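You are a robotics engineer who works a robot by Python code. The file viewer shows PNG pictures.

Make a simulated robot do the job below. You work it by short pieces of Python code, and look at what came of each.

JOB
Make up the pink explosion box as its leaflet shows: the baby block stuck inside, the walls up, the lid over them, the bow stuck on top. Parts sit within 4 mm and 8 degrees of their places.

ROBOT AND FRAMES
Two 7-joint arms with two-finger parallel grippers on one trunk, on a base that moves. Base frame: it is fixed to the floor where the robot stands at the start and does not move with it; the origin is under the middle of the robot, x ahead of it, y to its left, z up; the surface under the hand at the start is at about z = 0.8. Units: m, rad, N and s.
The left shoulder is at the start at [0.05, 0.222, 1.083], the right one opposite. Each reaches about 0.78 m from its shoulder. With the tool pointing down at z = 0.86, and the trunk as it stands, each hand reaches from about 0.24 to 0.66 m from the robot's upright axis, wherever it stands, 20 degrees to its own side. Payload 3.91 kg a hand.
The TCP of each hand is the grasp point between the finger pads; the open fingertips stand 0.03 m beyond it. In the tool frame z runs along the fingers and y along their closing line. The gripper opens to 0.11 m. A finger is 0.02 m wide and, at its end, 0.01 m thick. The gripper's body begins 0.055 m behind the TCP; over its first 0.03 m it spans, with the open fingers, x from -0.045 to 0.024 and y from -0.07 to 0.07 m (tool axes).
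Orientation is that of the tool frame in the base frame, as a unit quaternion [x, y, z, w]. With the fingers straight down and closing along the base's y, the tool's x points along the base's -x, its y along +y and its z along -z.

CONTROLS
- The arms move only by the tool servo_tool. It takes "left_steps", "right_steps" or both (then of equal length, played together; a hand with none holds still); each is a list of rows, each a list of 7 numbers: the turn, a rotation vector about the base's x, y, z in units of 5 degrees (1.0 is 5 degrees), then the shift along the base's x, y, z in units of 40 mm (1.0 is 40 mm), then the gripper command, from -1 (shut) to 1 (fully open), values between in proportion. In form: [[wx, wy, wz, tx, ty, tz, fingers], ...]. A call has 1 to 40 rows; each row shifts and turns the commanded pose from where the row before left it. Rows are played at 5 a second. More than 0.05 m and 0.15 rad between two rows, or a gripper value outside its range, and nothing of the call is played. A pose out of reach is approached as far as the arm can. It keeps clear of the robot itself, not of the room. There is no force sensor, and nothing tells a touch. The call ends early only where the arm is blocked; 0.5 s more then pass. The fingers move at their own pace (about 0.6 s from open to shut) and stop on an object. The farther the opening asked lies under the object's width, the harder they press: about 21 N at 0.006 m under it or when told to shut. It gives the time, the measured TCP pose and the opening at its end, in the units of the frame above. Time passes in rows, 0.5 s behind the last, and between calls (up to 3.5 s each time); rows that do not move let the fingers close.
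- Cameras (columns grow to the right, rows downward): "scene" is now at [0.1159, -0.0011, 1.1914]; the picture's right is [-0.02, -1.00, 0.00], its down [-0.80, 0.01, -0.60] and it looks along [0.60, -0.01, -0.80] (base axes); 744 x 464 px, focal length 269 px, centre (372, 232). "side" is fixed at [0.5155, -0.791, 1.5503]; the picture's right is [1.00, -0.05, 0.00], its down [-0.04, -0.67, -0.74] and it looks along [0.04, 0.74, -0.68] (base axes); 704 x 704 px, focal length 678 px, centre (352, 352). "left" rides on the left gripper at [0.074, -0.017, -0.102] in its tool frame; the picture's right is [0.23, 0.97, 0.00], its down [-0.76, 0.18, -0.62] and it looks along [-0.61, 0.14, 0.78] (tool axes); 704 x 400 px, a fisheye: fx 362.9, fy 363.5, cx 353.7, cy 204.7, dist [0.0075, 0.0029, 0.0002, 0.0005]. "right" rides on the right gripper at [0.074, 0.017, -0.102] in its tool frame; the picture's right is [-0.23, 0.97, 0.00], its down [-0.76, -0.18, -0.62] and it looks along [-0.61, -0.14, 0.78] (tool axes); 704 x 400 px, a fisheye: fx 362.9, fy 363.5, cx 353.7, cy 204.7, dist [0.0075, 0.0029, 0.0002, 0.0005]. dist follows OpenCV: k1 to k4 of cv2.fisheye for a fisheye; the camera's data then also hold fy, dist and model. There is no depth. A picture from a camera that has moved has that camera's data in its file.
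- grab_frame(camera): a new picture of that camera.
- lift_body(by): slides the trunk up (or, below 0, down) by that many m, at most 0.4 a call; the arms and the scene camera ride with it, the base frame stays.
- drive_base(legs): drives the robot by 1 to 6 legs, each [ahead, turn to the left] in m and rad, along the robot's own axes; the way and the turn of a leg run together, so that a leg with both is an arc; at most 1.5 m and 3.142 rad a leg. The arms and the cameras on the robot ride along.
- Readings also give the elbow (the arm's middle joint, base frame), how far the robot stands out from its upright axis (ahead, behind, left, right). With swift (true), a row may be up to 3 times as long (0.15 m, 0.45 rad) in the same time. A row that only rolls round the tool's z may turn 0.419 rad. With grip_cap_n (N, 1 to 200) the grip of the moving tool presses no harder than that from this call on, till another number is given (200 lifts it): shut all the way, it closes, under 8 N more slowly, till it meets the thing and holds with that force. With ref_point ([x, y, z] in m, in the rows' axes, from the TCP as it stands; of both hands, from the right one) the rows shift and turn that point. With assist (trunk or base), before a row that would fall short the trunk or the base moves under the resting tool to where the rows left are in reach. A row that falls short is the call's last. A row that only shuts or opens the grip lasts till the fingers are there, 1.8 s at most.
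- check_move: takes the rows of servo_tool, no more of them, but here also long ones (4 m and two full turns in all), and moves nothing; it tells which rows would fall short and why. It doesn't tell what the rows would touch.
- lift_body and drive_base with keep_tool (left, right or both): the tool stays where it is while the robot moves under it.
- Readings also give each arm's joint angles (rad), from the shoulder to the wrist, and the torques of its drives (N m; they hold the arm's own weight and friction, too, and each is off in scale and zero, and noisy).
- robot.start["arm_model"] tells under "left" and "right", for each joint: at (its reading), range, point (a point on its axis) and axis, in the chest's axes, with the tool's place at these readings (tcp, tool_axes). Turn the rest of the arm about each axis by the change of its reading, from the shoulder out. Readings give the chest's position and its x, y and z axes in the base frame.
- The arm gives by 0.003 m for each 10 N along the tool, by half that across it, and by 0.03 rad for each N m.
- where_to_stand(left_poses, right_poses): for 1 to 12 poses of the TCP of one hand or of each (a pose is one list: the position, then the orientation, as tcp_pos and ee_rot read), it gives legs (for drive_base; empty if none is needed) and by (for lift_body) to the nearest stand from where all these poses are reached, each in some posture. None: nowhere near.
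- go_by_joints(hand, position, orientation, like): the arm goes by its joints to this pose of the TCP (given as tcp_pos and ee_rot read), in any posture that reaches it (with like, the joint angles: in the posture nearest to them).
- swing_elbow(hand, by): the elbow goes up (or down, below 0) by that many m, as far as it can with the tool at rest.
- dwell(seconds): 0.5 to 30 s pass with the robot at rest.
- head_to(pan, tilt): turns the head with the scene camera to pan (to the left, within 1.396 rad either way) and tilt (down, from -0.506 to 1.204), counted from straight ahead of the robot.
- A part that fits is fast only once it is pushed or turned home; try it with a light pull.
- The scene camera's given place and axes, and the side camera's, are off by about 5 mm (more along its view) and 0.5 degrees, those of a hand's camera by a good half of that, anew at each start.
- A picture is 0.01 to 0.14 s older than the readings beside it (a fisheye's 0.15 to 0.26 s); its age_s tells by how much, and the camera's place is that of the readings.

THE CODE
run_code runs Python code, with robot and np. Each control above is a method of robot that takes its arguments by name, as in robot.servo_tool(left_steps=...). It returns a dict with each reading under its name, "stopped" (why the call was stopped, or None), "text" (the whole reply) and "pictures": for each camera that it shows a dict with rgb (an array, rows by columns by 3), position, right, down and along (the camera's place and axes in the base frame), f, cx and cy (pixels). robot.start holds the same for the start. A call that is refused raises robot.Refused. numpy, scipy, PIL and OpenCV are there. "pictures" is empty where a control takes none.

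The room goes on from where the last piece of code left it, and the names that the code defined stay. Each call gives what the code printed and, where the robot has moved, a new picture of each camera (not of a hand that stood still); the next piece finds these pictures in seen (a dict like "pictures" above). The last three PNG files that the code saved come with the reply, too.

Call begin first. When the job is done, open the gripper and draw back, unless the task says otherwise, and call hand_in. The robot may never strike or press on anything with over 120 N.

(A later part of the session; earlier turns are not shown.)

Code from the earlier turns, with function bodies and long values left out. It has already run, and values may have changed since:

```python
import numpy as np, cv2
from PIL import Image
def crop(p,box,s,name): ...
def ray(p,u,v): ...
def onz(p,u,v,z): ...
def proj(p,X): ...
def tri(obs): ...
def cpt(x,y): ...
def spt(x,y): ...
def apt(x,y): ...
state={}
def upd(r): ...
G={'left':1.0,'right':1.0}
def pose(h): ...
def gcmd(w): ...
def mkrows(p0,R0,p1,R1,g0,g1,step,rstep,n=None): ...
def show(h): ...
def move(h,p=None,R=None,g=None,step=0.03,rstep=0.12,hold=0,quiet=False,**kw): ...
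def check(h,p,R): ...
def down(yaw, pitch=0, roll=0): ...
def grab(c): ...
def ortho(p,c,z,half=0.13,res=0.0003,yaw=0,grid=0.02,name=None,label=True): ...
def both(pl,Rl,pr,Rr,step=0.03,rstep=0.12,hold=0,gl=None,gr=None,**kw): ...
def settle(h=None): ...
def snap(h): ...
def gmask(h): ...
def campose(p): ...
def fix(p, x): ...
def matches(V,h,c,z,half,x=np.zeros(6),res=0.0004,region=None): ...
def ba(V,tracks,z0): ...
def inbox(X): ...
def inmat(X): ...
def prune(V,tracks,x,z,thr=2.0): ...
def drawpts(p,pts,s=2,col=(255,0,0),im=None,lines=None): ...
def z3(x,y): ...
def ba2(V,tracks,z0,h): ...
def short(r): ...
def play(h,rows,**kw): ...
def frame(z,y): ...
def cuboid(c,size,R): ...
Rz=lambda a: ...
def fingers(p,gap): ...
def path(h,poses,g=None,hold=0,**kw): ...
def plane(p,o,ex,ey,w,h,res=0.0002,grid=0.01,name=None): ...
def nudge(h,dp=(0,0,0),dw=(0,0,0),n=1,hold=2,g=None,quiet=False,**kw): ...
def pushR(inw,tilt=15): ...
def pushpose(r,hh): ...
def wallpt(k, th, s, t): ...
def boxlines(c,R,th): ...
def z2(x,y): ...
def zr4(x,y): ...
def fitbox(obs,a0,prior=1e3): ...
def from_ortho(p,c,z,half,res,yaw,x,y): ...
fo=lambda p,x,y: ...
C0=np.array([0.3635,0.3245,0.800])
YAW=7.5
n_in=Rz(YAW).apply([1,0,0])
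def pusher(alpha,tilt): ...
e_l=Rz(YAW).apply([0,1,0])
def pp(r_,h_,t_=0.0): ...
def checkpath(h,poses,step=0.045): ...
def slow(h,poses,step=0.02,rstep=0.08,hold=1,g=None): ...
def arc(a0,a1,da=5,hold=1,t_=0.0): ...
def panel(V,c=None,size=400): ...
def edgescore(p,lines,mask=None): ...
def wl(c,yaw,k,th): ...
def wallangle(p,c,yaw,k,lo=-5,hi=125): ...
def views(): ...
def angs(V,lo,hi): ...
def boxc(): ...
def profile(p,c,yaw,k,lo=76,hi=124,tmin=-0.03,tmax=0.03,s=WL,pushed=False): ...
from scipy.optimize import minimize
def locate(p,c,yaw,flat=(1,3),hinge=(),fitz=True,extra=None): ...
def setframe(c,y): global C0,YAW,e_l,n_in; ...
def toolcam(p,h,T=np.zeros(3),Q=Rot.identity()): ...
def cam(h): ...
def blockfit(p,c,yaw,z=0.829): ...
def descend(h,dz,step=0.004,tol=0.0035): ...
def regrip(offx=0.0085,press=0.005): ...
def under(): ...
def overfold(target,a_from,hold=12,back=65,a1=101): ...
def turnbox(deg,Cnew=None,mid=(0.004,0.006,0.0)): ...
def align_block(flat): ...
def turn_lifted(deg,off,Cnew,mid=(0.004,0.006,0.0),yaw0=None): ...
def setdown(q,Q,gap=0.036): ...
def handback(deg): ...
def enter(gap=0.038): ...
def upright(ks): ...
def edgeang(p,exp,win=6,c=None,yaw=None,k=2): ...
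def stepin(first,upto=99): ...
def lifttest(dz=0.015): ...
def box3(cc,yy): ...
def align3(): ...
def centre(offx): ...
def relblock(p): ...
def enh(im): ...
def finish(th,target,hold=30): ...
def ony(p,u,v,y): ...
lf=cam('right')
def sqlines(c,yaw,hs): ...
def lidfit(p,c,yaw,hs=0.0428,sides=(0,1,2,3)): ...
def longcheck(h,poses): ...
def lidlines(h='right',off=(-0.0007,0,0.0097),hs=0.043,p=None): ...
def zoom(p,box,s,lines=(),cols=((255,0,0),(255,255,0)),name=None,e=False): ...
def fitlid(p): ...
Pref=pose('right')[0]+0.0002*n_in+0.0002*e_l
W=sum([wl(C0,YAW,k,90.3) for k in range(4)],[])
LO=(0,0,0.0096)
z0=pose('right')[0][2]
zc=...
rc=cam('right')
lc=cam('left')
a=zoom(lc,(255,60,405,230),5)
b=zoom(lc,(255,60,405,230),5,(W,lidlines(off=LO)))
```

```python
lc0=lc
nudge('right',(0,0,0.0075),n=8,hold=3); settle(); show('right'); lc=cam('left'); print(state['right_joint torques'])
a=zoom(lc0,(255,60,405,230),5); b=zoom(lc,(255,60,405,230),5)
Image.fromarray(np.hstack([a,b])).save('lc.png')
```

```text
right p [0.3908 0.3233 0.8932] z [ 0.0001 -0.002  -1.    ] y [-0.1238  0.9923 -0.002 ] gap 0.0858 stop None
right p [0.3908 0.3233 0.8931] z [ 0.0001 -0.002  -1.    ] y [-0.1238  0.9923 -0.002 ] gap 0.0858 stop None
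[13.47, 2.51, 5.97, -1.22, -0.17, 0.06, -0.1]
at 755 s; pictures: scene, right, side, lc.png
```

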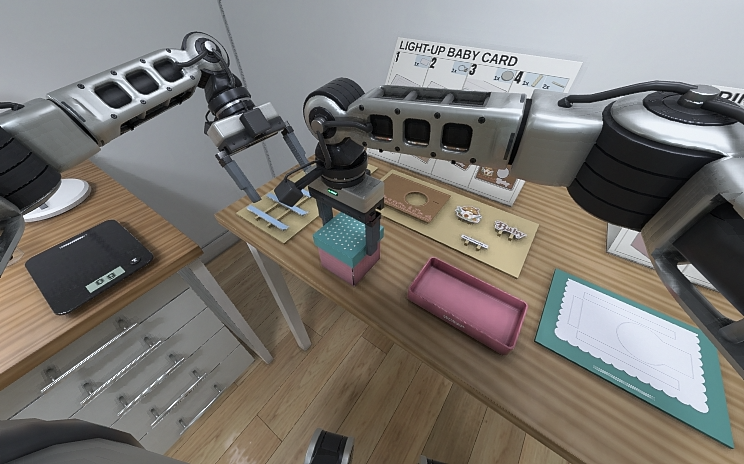

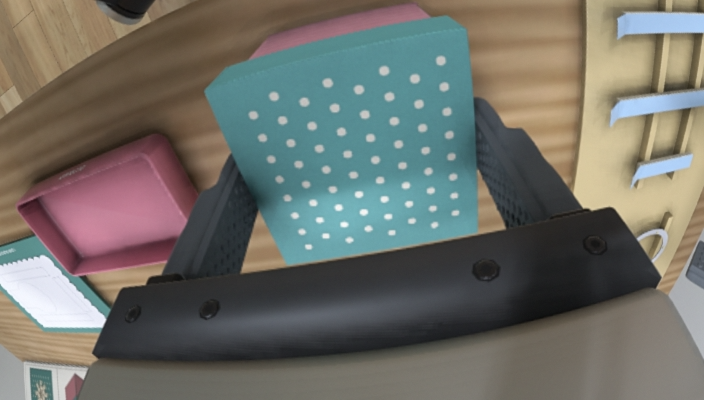

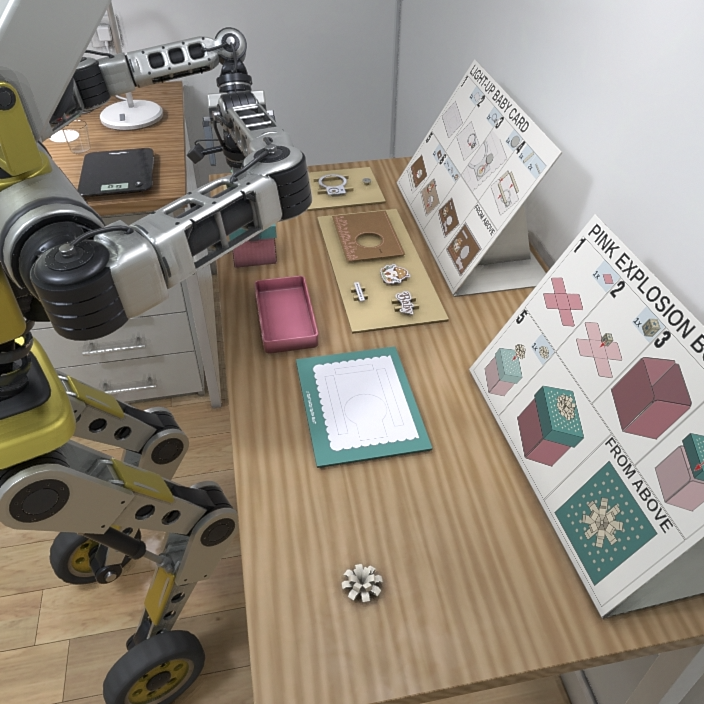

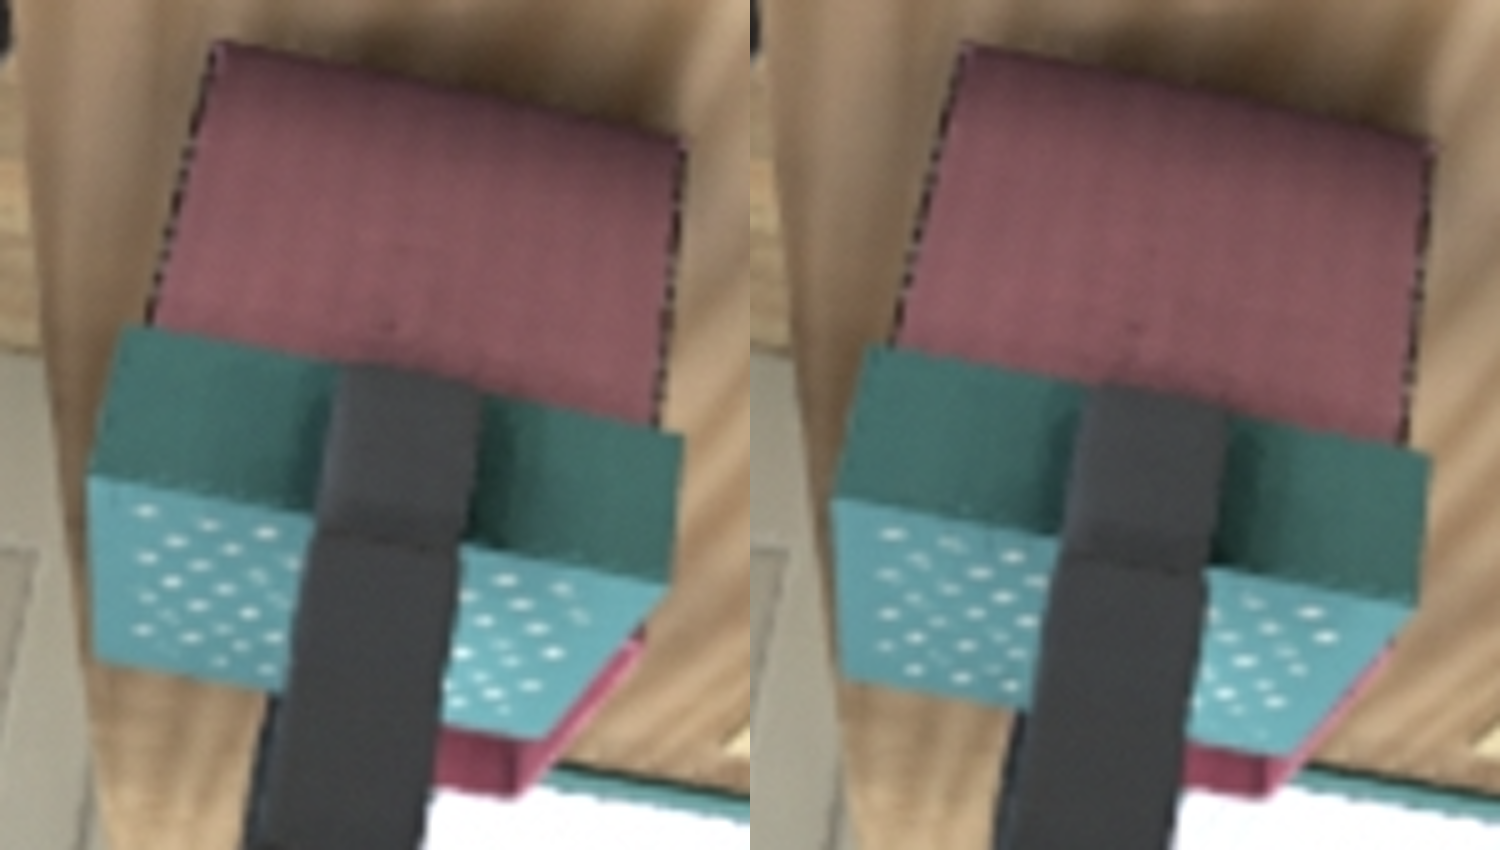

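```python
nudge('right',(0,0,-0.0082),n=10,hold=6); print(state['right_joint torques'])
nudge('right',(0,0,0.0035),n=3,hold=2); print(state['right_joint torques'])
nudge('right',(0,0,0),n=1,hold=4,g=1.0)
nudge('right',(0,0,0.06),n=8,hold=2); settle()
rc=cam('right'); lc=cam('left')
c,yw,hs=lidfit(rc,(0.3897,0.3225,0.8805),7.2); print(c,yw,hs)
ortho(rc,C0,0.8805,half=0.06,res=0.00015,yaw=YAW,grid=0.01,name='o.png')
zoom(lc,(255,60,405,230),5,name='lc.png');
```

```text
right p [0.3901 0.3226 0.8891] z [ 0.002   0.0001 -1.    ] y [-0.1238  0.9923 -0.0001] gap 0.0858 stop None
[10.04, 2.04, 3.81, -0.98, -0.13, -0.03, -0.11]
right p [0.3901 0.3228 0.8892] z [ 0.002   0.0001 -1.    ] y [-0.1238  0.9923 -0.0001] gap 0.0858 stop None
[12.1, 2.38, 5.25, -0.9, -0.11, 0.05, -0.11]
right p [0.3894 0.323  0.8893] z [ 0.002   0.0001 -1.    ] y [-0.1238  0.9923 -0.0001] gap 0.11 stop None
right p [0.3898 0.3226 0.9498] z [ 0.002   0.0001 -1.    ] y [-0.1238  0.9923 -0.0001] gap 0.11 stop None
[0.3897 0.3226 0.8805] 7.167531391157064 0.043027658790358525
at 763 s; pictures: scene, right, side, o.png, lc.png
```

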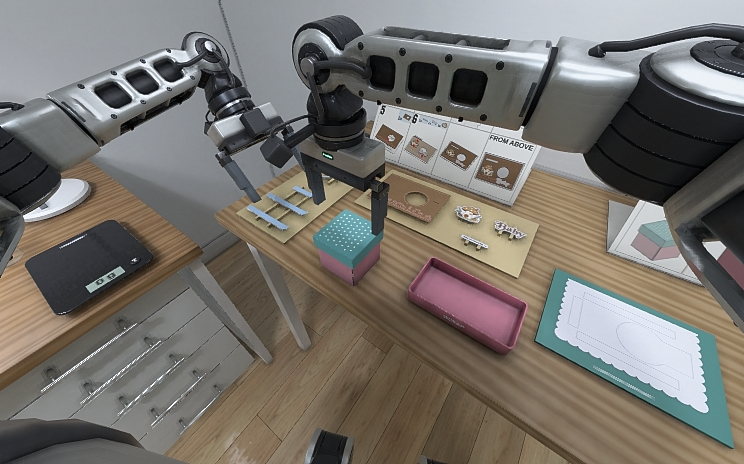

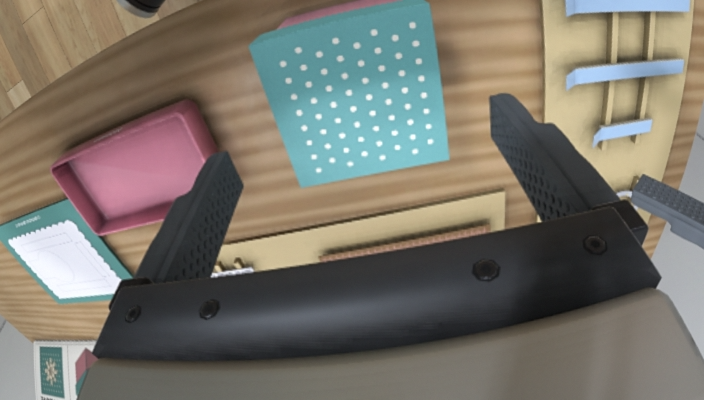

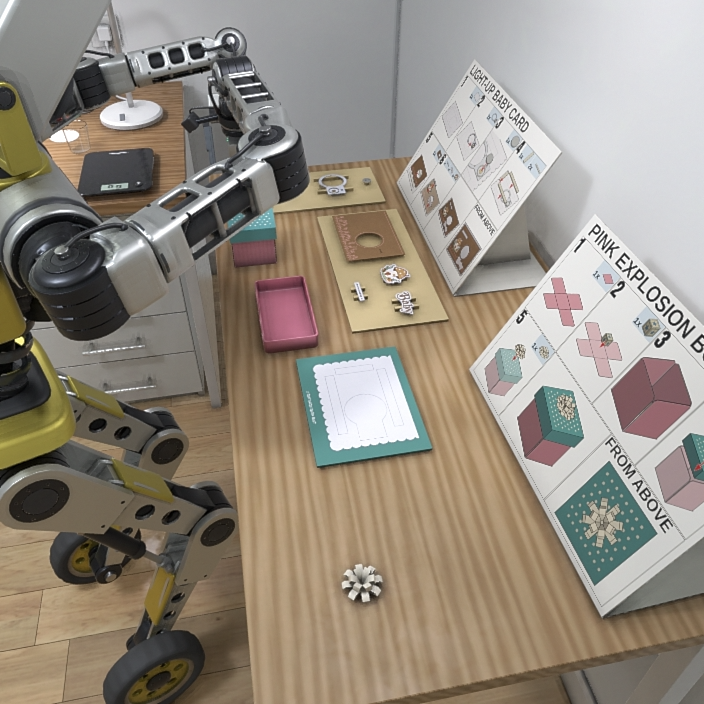

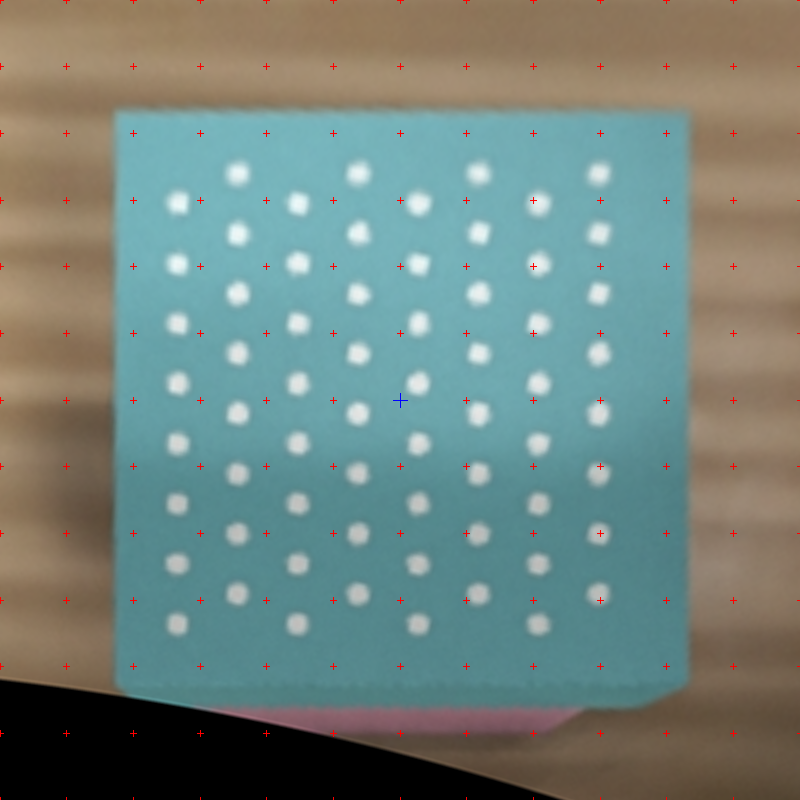

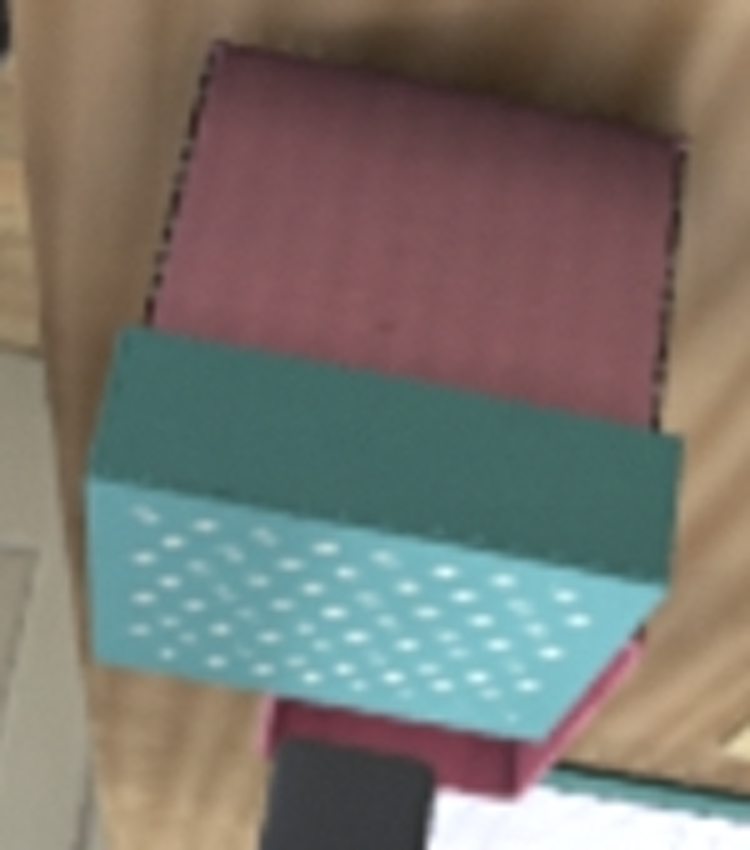

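```python
LC=np.array([0.3897,0.3226,0.8805]); LY=7.17
slow('right',[((0.39,0.32,0.98),down(7)),((0.48,-0.1,0.98),down(-30)),((0.55,-0.385,0.93),down(-60)),((0.565,-0.411,0.875),down(-60))],step=0.03,rstep=0.08,hold=2)
upd(robot.head_to(pan=-1.0,tilt=0.8))
settle(); b1=cam('right')
ortho(b1,(0.55,-0.385),0.812,half=0.05,res=0.000125,yaw=0,grid=0.01,name='o.png');
```

```text
>> right joints allow a turn about the tool's z of: [4.887, -1.047]
right p [ 0.565  -0.4103  0.8743] z [-0.0027 -0.0007 -1.    ] y [ 0.8638  0.5038 -0.0027] gap 0.11 stop None
at 772 s; pictures: scene, right, side, o.png
```

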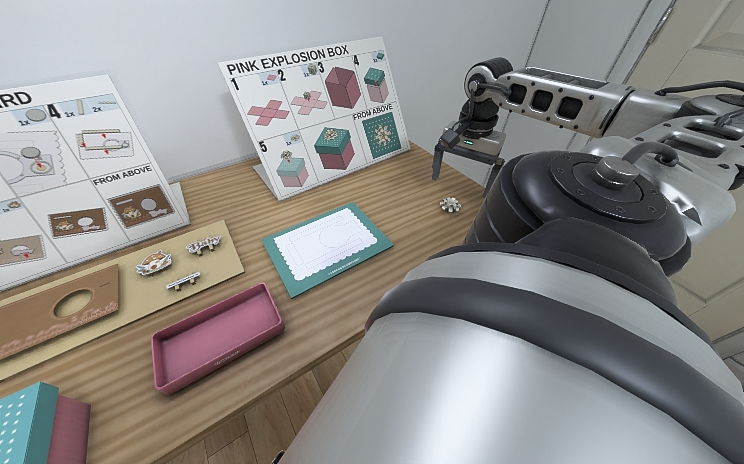

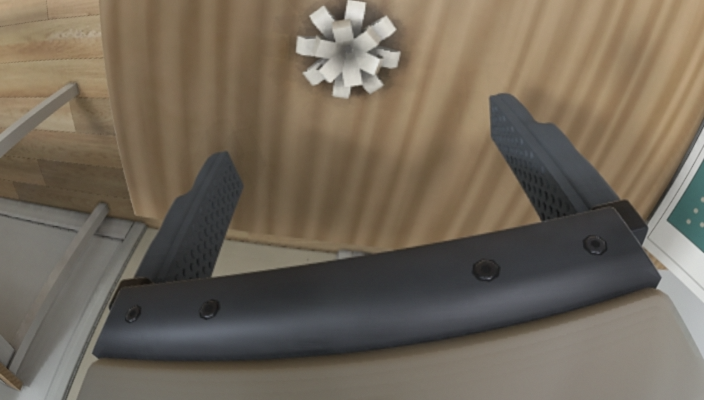

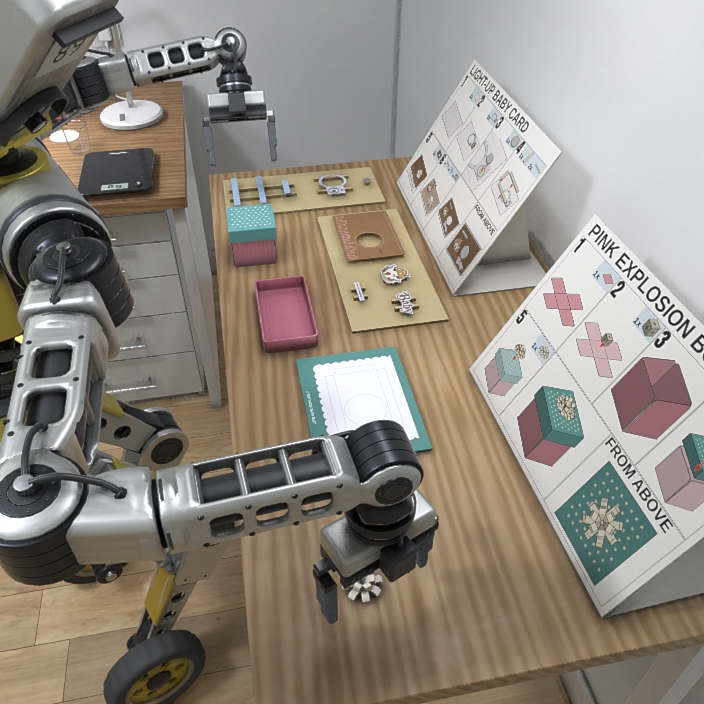

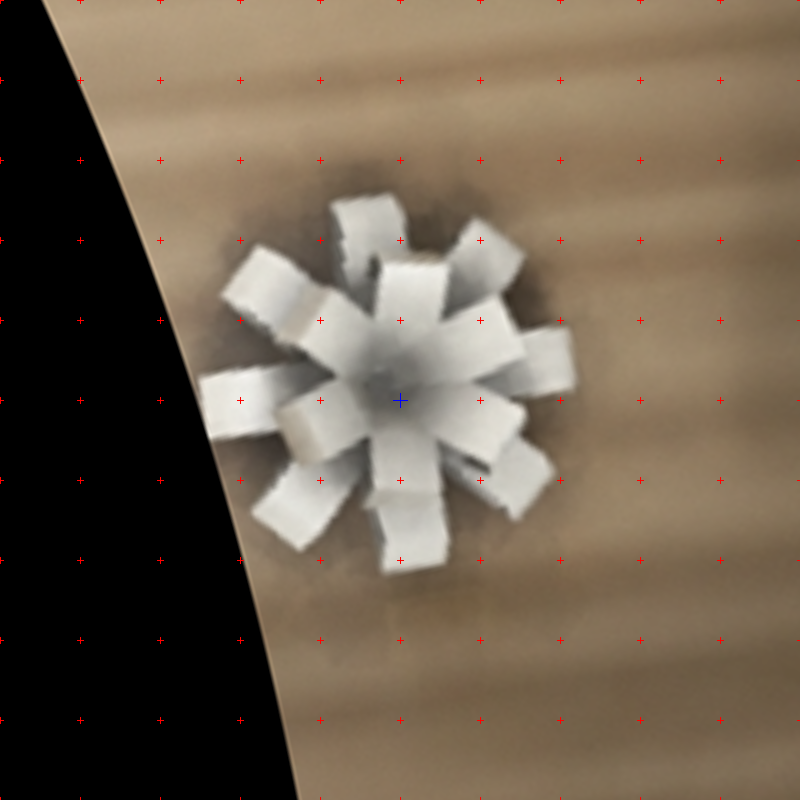

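```python
BC=np.array([0.552,-0.3835,0.80])
u=Rz(-60).apply([1,0,0])
slow('right',[(BC-0.035*u+[0,0,0.05],down(-60,35))],step=0.02,rstep=0.08,hold=2); settle(); b2=cam('right')
q=proj(b2,BC+[0,0,0.01]).astype(int); print(q)
im=zoom(b2,(q[0]-90,q[1]-70,q[0]+90,q[1]+70),6); Image.fromarray(im[::-1,::-1]).save('b2.png')
Image.fromarray(lf['rgb']).resize((1408,800),Image.LANCZOS).save('lf.png')
```

```text
>> right joints allow a turn about the tool's z of: [4.712, -2.094]
right p [ 0.5343 -0.354   0.8494] z [ 0.2888 -0.4942 -0.82  ] y [0.8675 0.4974 0.0058] gap 0.11 stop None
[360 128]
at 775 s; pictures: scene, right, side, b2.png, lf.png
```

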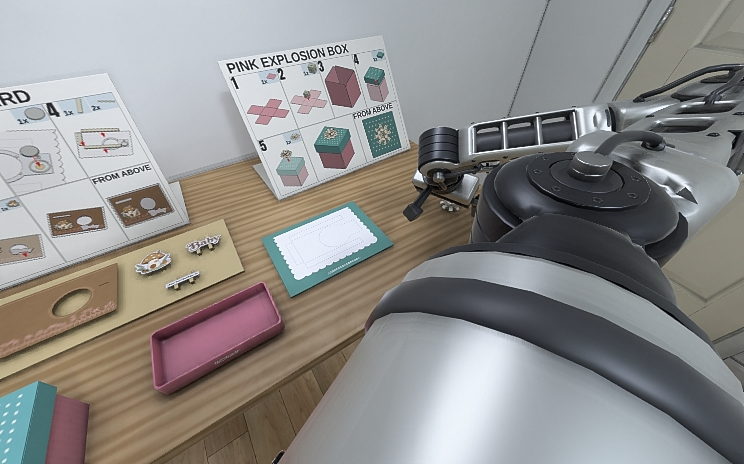

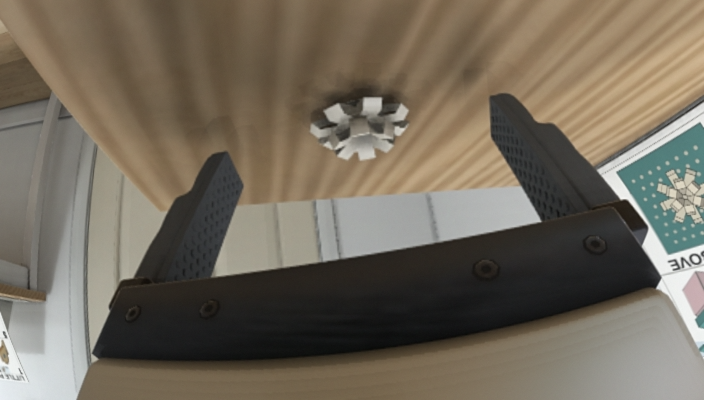

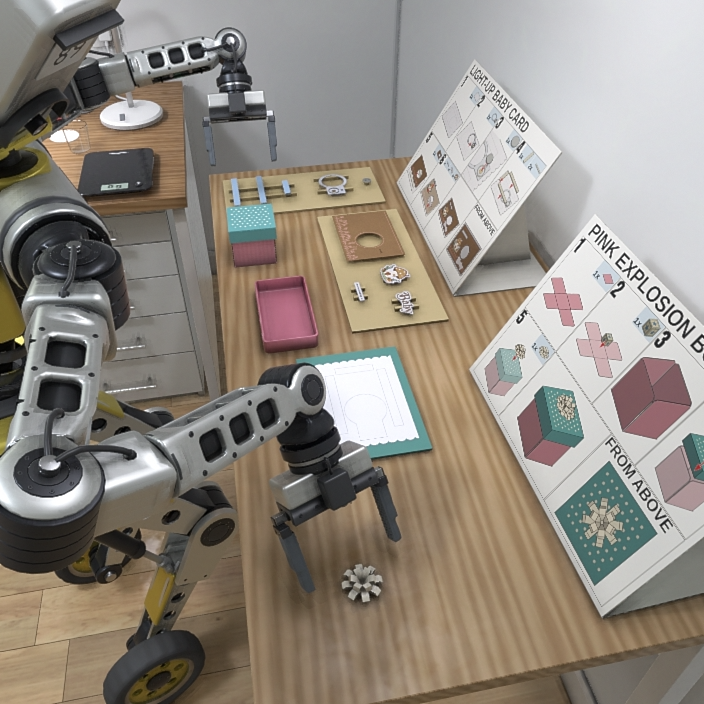

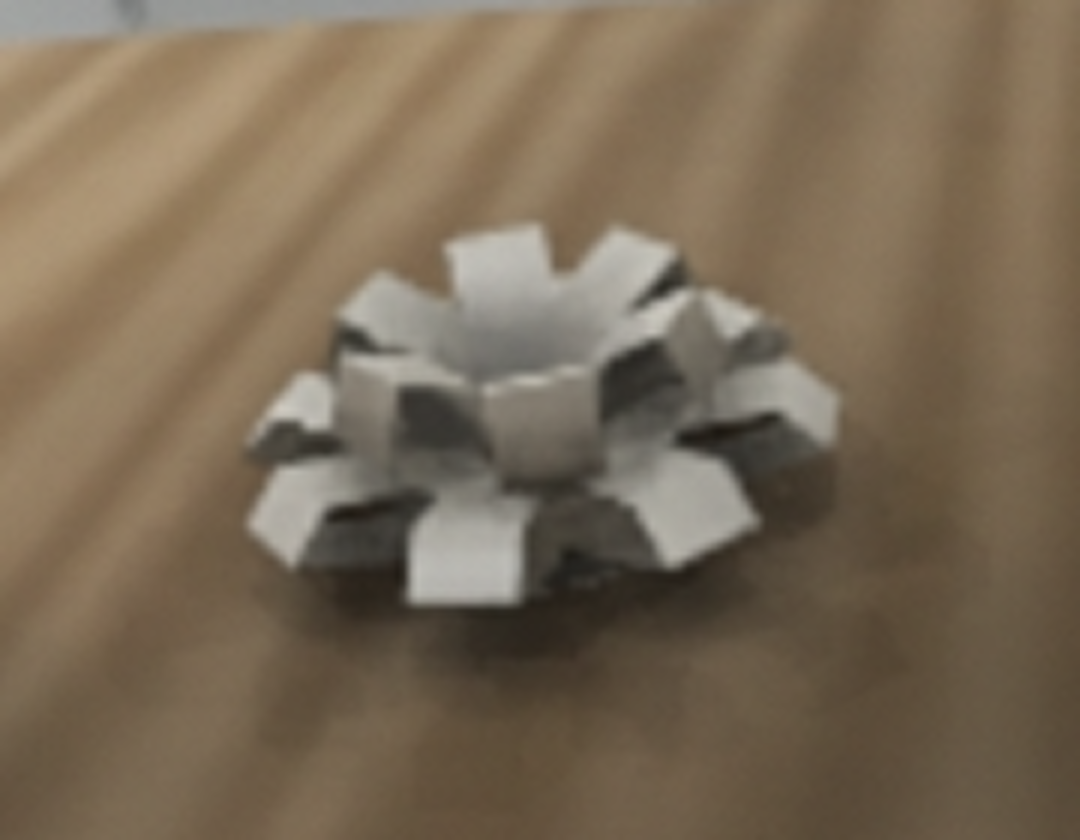

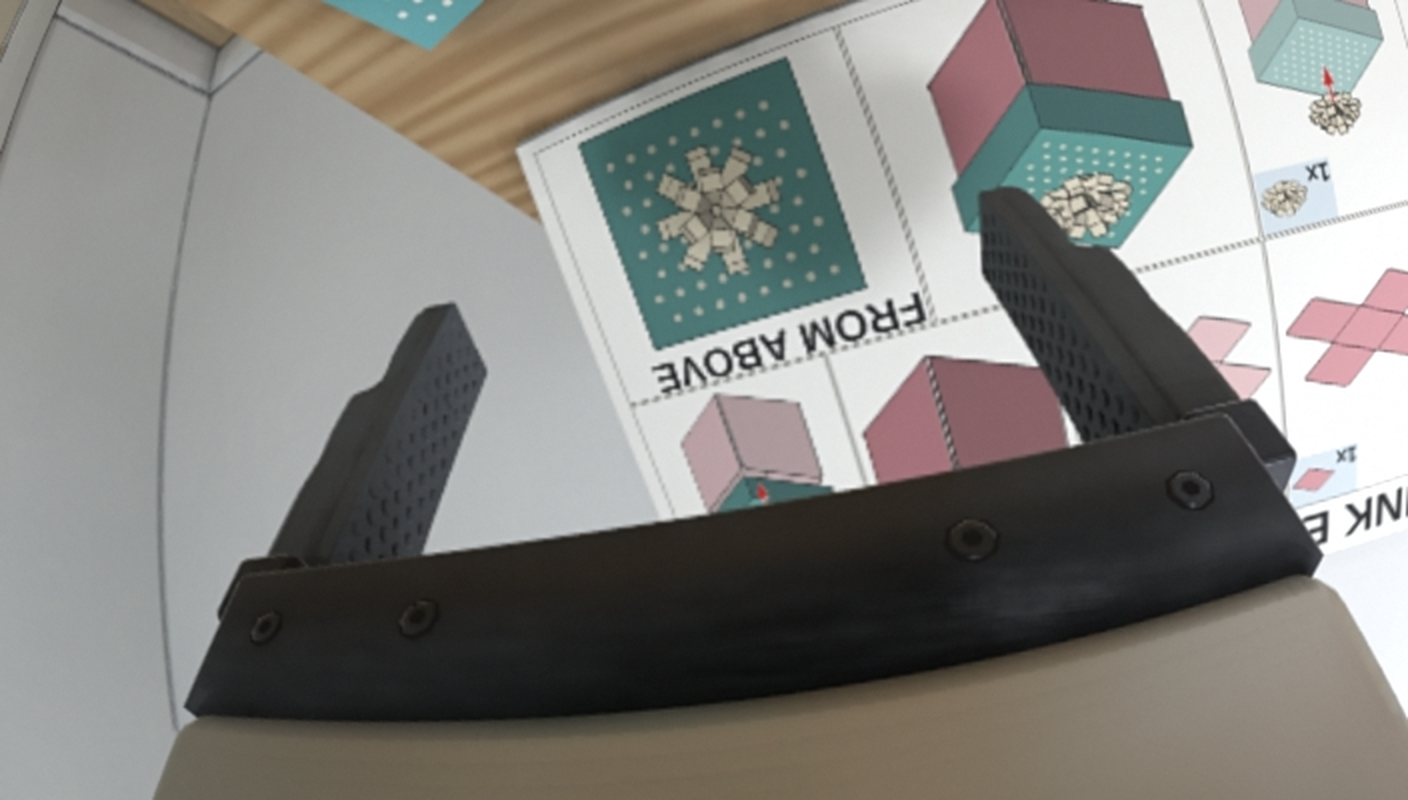

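```python
cs=np.array([(868,288),(657,350),(580,143),(788,58)])/2-0.25  # TL,TR,BR,BL as the leaflet reads
M=np.array([lf['right'],lf['down'],lf['along']])
def und(u,v):
    d=M@ray(lf,u,v)[1]; return d[:2]/d[2]
N=800
H=cv2.getPerspectiveTransform(np.float32([(0,0),(N,0),(N,N),(0,N)]),np.float32([und(*c) for c in cs]))
U,V=np.meshgrid(np.arange(N),np.arange(N)); X=np.stack([U,V,np.ones_like(U)],-1)@H.T; X=X/X[...,2:]
uv=proj(lf,np.array(lf['position'])+X@M).astype(np.float32)
li=cv2.remap(np.ascontiguousarray(lf['rgb']),uv[...,0],uv[...,1],cv2.INTER_CUBIC)
for a in range(0,180,45):
    d=np.array([np.sin(np.radians(a)),-np.cos(np.radians(a))])
    for s in(1,-1): cv2.line(li,tuple((400+s*230*d).astype(int)),tuple((400+s*300*d).astype(int)),(255,0,0),1)
Image.fromarray(li).save('lf.png')
# triangulate a few corner points: b2 crop was flipped
def b2px(x,y): return (q[0]-90+(1080-x)/6-0.5, q[1]-70+(840-y)/6-0.5)
def opx(u,v): return proj(b1,np.array([0.55-(v-399.5)*0.000125,-0.385-(u-399.5)*0.000125,0.812]))
for n,(o,b) in dict(out_near_L=((221,296),(408,605)),out_near_R=((259,244),(522,605)),in_far=((527,413),(445,245)),in_far2=((495,462),(543,224))).items():
    print(n,tri([(b1,*opx(*o)),(b2,*b2px(*b))]))
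for n,(o,b) in dict(a=((199,379),(408,605)),b=((211,439),(522,605)),c=((199,379),(668,570)),d=((211,439),(762,520)),e=((221,296),(522,605)),f=((259,244),(408,605))).items():
    print(n,tri([(b1,*opx(*o)),(b2,*b2px(*b))]))
```

```text
out_near_L (array([ 0.5607, -0.3656,  0.8027]), [0.0039037416137298136, 0.0039037416137296522])
out_near_R (array([ 0.5623, -0.3735,  0.7971]), [0.010303061011034067, 0.010303061011033976])
in_far (array([ 0.554 , -0.3933,  0.8224]), [0.007130009405474483, 0.007130009405474763])
in_far2 (array([ 0.5464, -0.3902,  0.825 ]), [0.004814064997452352, 0.004814064997452302])
a (array([ 0.553 , -0.3603,  0.8078]), [0.000158143789738241, 0.00015814378973822197])
b (array([ 0.5452, -0.3619,  0.8075]), [4.637222806696943e-05, 4.6372228067132605e-05])
c (array([ 0.5444, -0.3635,  0.8083]), [0.008958093013836347, 0.008958093013836323])
d (array([ 0.537 , -0.3642,  0.8123]), [0.008529233159581392, 0.008529233159581522])
e (array([ 0.5568, -0.3671,  0.8018]), [0.008097196026658048, 0.008097196026657953])
f (array([ 0.5666, -0.3722,  0.7974]), [0.005844563920581942, 0.005844563920581929])
at 775 s; pictures: lf.png
```

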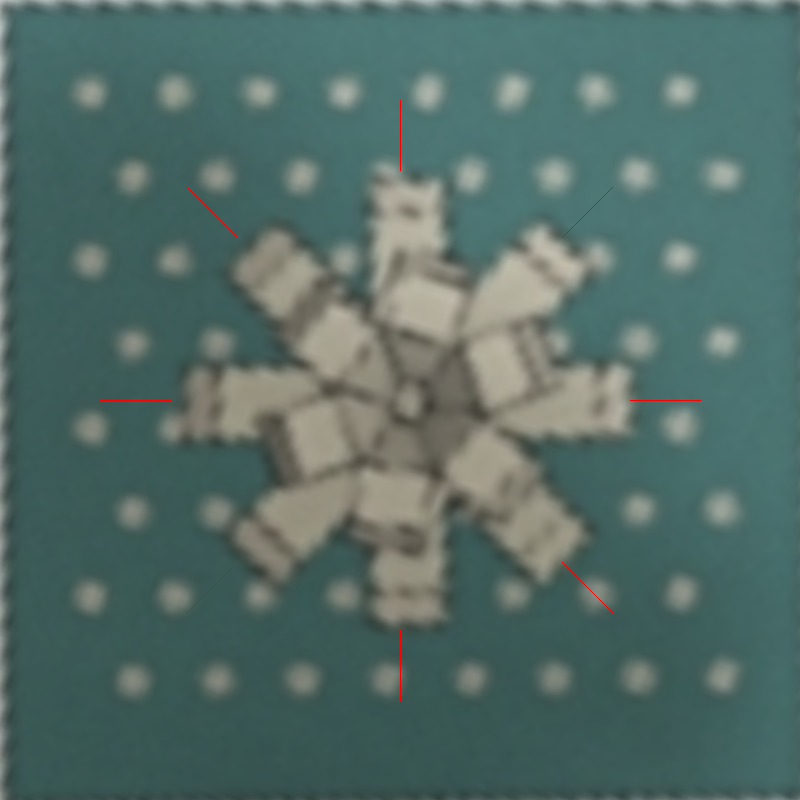

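```python
def bowlines(c,yaw,r=0.0233,z=0.0077,w=0.004,R=None):
    L=[]
    for k in range(8):
        Q=Rz(yaw+45*k)
        a,b=Q.apply([r,w,z]),Q.apply([r,-w,z])
        L.append((np.array(c)+a,np.array(c)+b))
    return L
oc=[(331,202),(394,194),(259,244),(221,296),(199,379),(211,439),(251,512),(300,552),(384,574),(448,564),(517,522),(557,472),(576,387),(570,327),(526,255),(478,216)]
Pw=np.array([onz(b1,*opx(*o),0.8077) for o in oc]); mid=(Pw[0::2]+Pw[1::2])/2
c=mid.mean(0); print(c,np.linalg.norm(mid-c,axis=1)); ang=np.degrees(np.arctan2(*(mid-c)[:,[1,0]].T))-45*np.arange(8); print((ang+22)%45-22)
BC=np.array([c[0],c[1],0.8]); BY=float(np.mean((ang+22)%45-22)); print(BC,BY)
Rg=down(BY-90)
slow('right',[(BC+[0,0,0.085],down(-70,10)),(BC+[0,0,0.062],Rg)],step=0.015,rstep=0.06,hold=2,g=gcmd(0.07)); settle(); b3=cam('right')
zoom(b3,(250,20,470,200),5,(bowlines(BC,BY),),name='b3.png');
ortho(b3,BC,0.8077,half=0.04,res=0.0001,yaw=BY-90,grid=0.01,name='o.png');
```

```text
[ 0.5523 -0.3847  0.8077] [0.024  0.024  0.0238 0.024  0.0241 0.0239 0.0239 0.0239]
[8.095  7.6939 7.9146 7.6511 8.3164 7.5238 8.1709 7.5955]
[ 0.5523 -0.3847  0.8   ] 7.870151512051663
  >> right joints allow a turn about the tool's z of: [4.363, -1.571]
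right p [ 0.5531 -0.3843  0.8625] z [-0.0039 -0.0045 -1.    ] y [ 0.9902  0.1396 -0.0045] gap 0.0699 stop None
at 778 s; pictures: scene, right, side, b3.png, o.png
```

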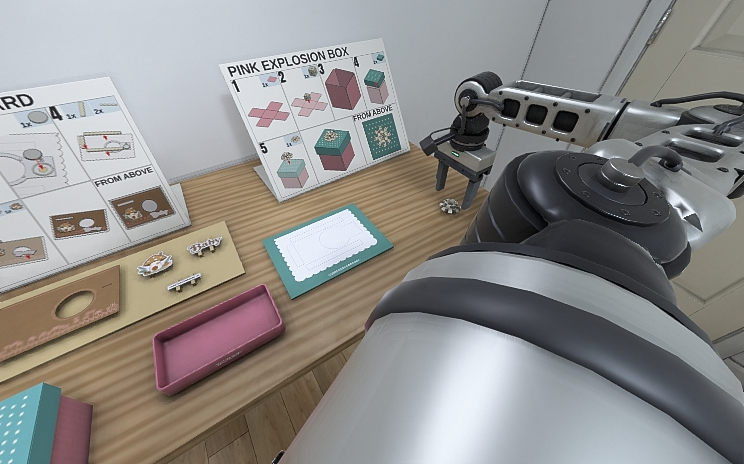

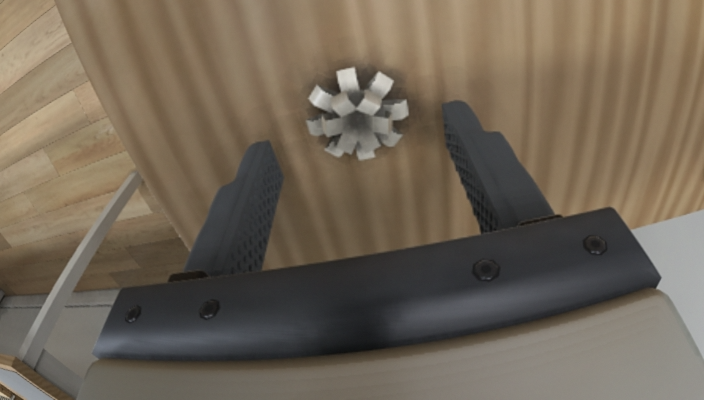

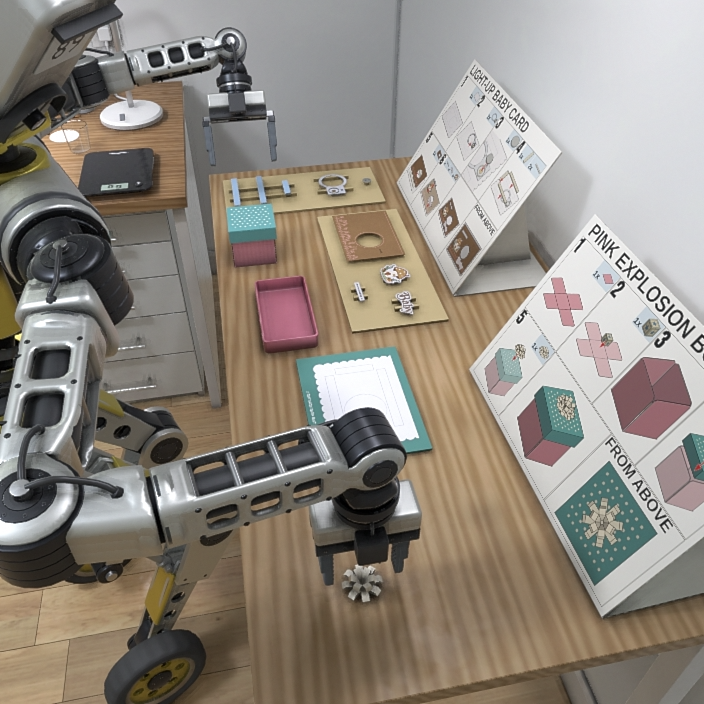

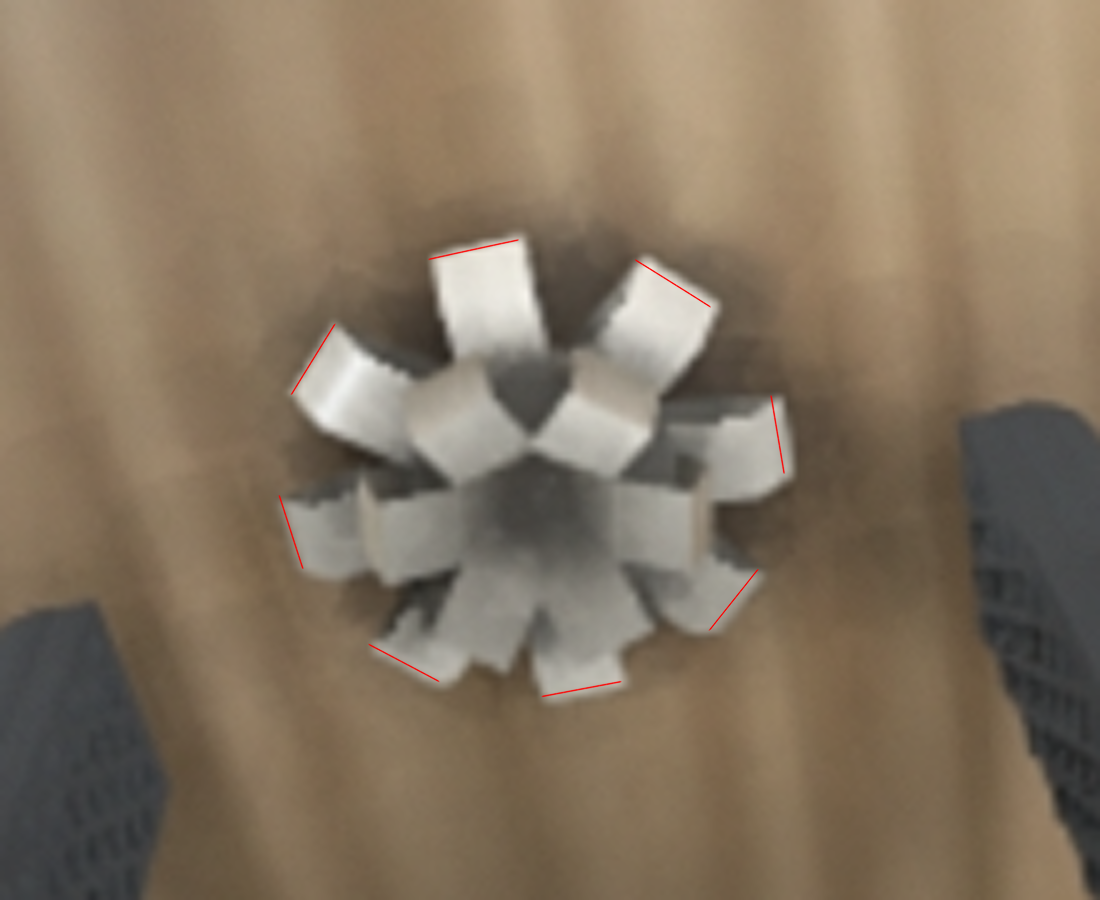

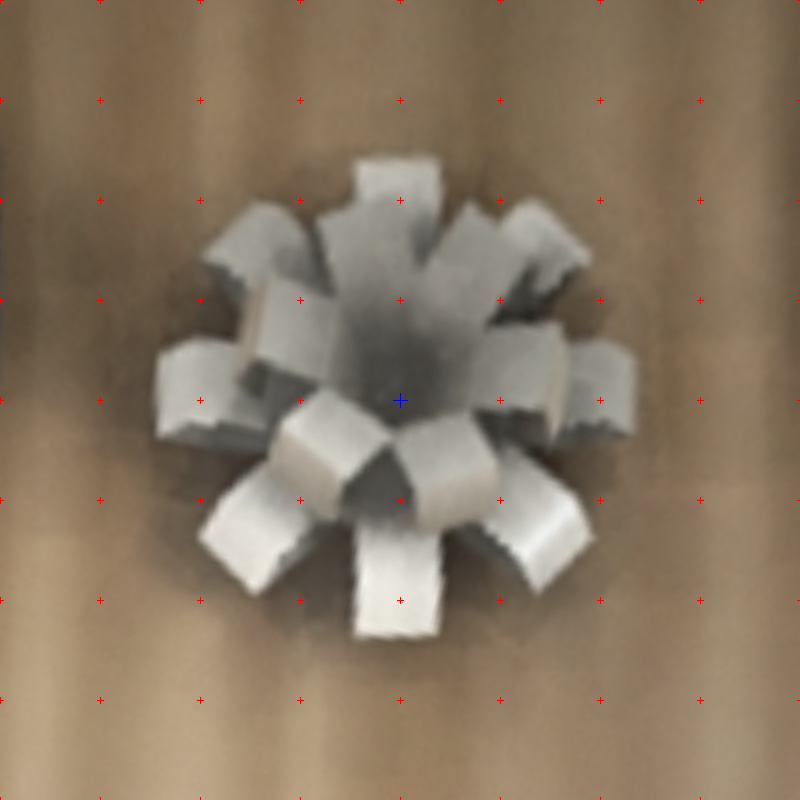

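```python
P,R=pose('right'); tgt=np.array([0.5526,-0.3850,0.8328]); w=np.degrees((Rg*R.inv()).as_rotvec())
nudge('right',[tgt[0]-P[0],tgt[1]-P[1],-0.02],w,n=4,hold=2,g=gcmd(0.06))
P,R=pose('right'); nudge('right',(0,0,tgt[2]-P[2]),n=4,hold=3); settle(); print(state['right_joint torques']); show('right')
b4=cam('right')
def bowfit(p,c,yaw,fitz=False,ks=range(8)):
    def L(a): 
        l=bowlines(np.array(c)+[a[0]*1e-3,a[1]*1e-3,a[3]*1e-3 if fitz else 0],yaw+a[2],r=0.0239); return [l[k] for k in ks]
    f=lambda a:-edgescore(p,L(a))
    best=min((f([x,y,0,0]),x,y) for x in np.arange(-2,2.1,0.5) for y in np.arange(-2,2.1,0.5))
    x0=np.array([best[1],best[2],0,0.])
    a=minimize(f,x0,method='Nelder-Mead',options=dict(initial_simplex=x0+np.vstack([np.zeros(4),np.eye(4)*0.4]),xatol=0.02,fatol=0.5)).x
    return np.array(c)+[a[0]*1e-3,a[1]*1e-3,a[3]*1e-3 if fitz else 0],yaw+a[2]
c,yw=bowfit(b4,BC,BY); print(c,yw,'in tool',b4['R'].inv().apply(c-b4['tcp']))
zoom(b4,(230,40,490,240),4,(bowlines(c,yw,r=0.0239),),name='b3.png');
```

```text
right p [ 0.5516 -0.3846  0.842 ] z [ 0.0043 -0.0011 -1.    ] y [0.991  0.1341 0.0041] gap 0.0599 stop None
right p [ 0.5528 -0.3838  0.8333] z [ 0.0043 -0.0011 -1.    ] y [0.991  0.1341 0.0041] gap 0.0599 stop None
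[-0.15, 0.79, 6.37, -0.47, -0.16, 0.07, -0.1]
right p [ 0.5528 -0.3838  0.8334] z [ 0.0028  0.0002 -1.    ] y [0.991  0.134  0.0028] gap 0.0599 stop None
[ 0.5533 -0.3849  0.8   ] 8.011352408937917 in tool [-0.0012  0.0002  0.0334]
at 782 s; pictures: scene, right, side, b3.png
```

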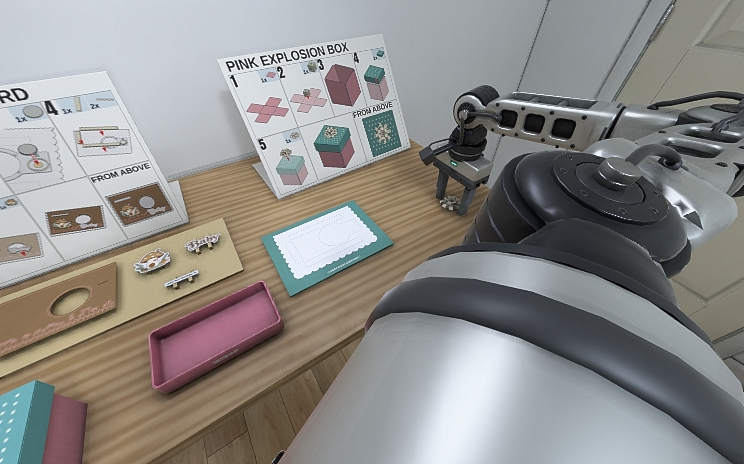

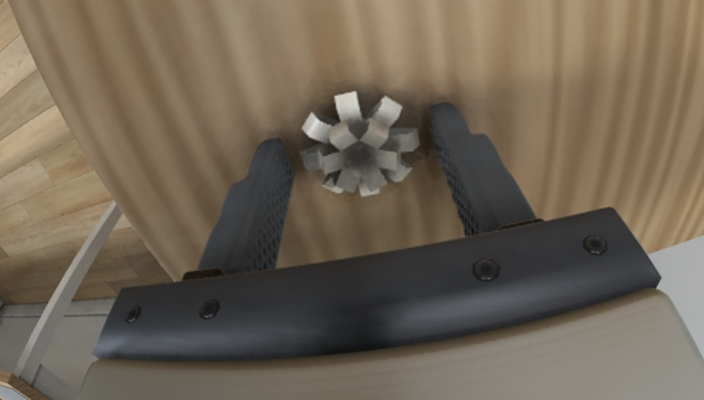

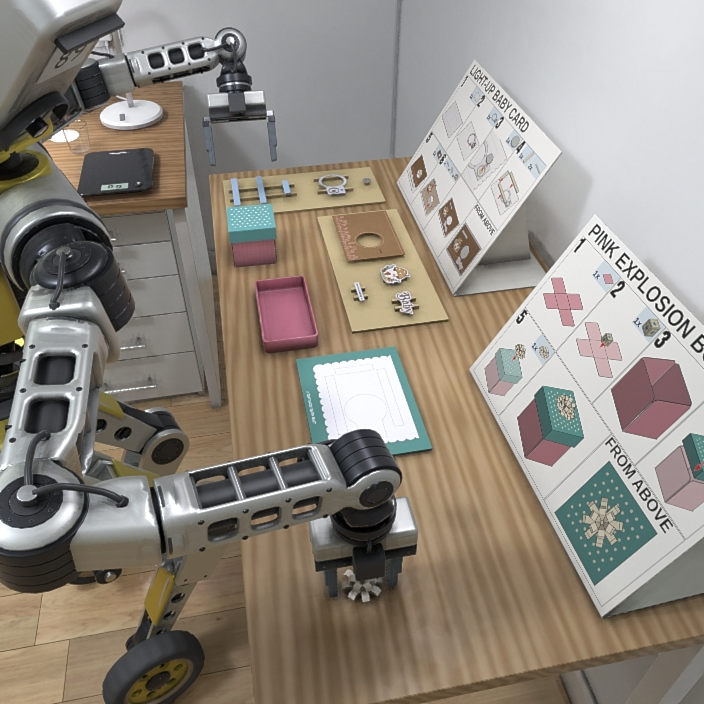

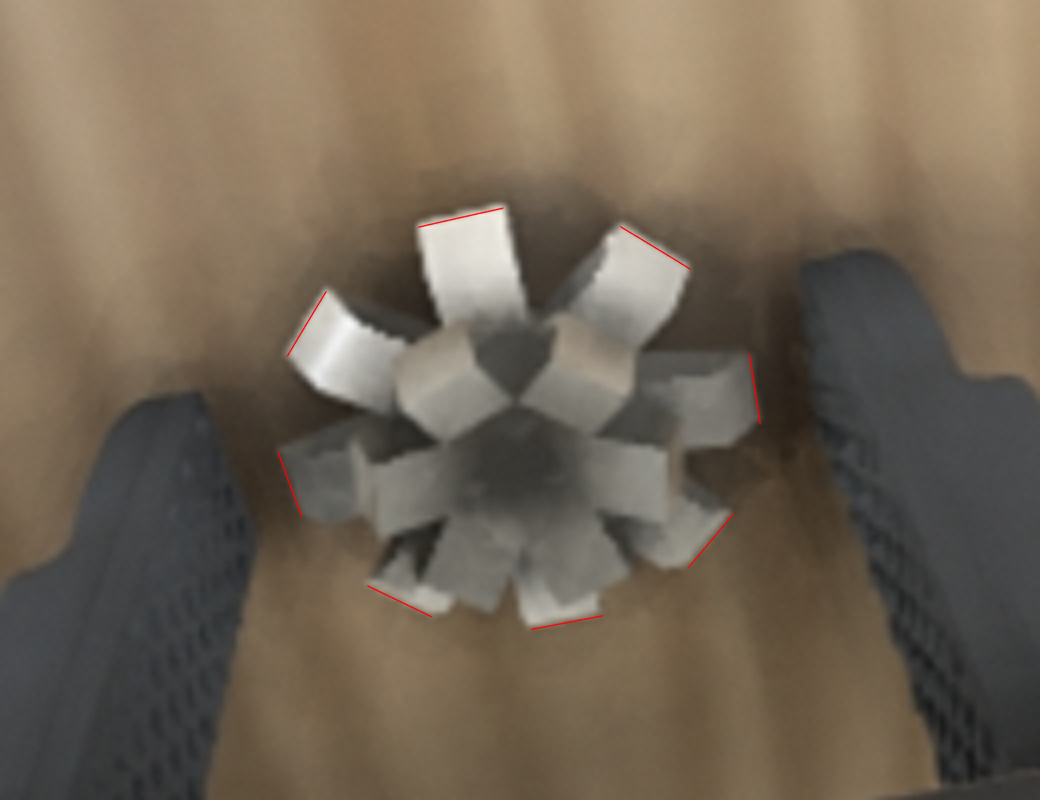

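```python
u=Rz(BY-90).apply([1,0,0])
nudge('right',0.001*u+[0,0,-0.001],n=1,hold=2,grip_cap_n=16)
rows=[[0]*6+[g] for g in np.linspace(gcmd(0.056),gcmd(0.036),6)]+[[0]*6+[gcmd(0.036)]]*3
upd(robot.servo_tool(right_steps=rows)); G['right']=gcmd(0.036); settle(); show('right')
b5=cam('right'); c,yw=bowfit(b5,BC+[0.0005,0,0],BY,fitz=True); print(c,yw,'in tool',b5['R'].inv().apply(c-b5['tcp']))
zoom(b5,(230,40,490,240),4,(bowlines(c,yw,r=0.0239),),name='b3.png');
```

```text
right p [ 0.5515 -0.3863  0.8307] z [ 0.0028  0.0002 -1.    ] y [0.991  0.134  0.0028] gap 0.0599 stop None
right p [ 0.5515 -0.3863  0.8307] z [ 0.0028  0.0002 -1.    ] y [0.991  0.134  0.0028] gap 0.0466 stop None
[ 0.5517 -0.3855  0.7992] 8.04081986778358 in tool [0.0007 0.0002 0.0315]
at 785 s; pictures: scene, right, side, b3.png
```

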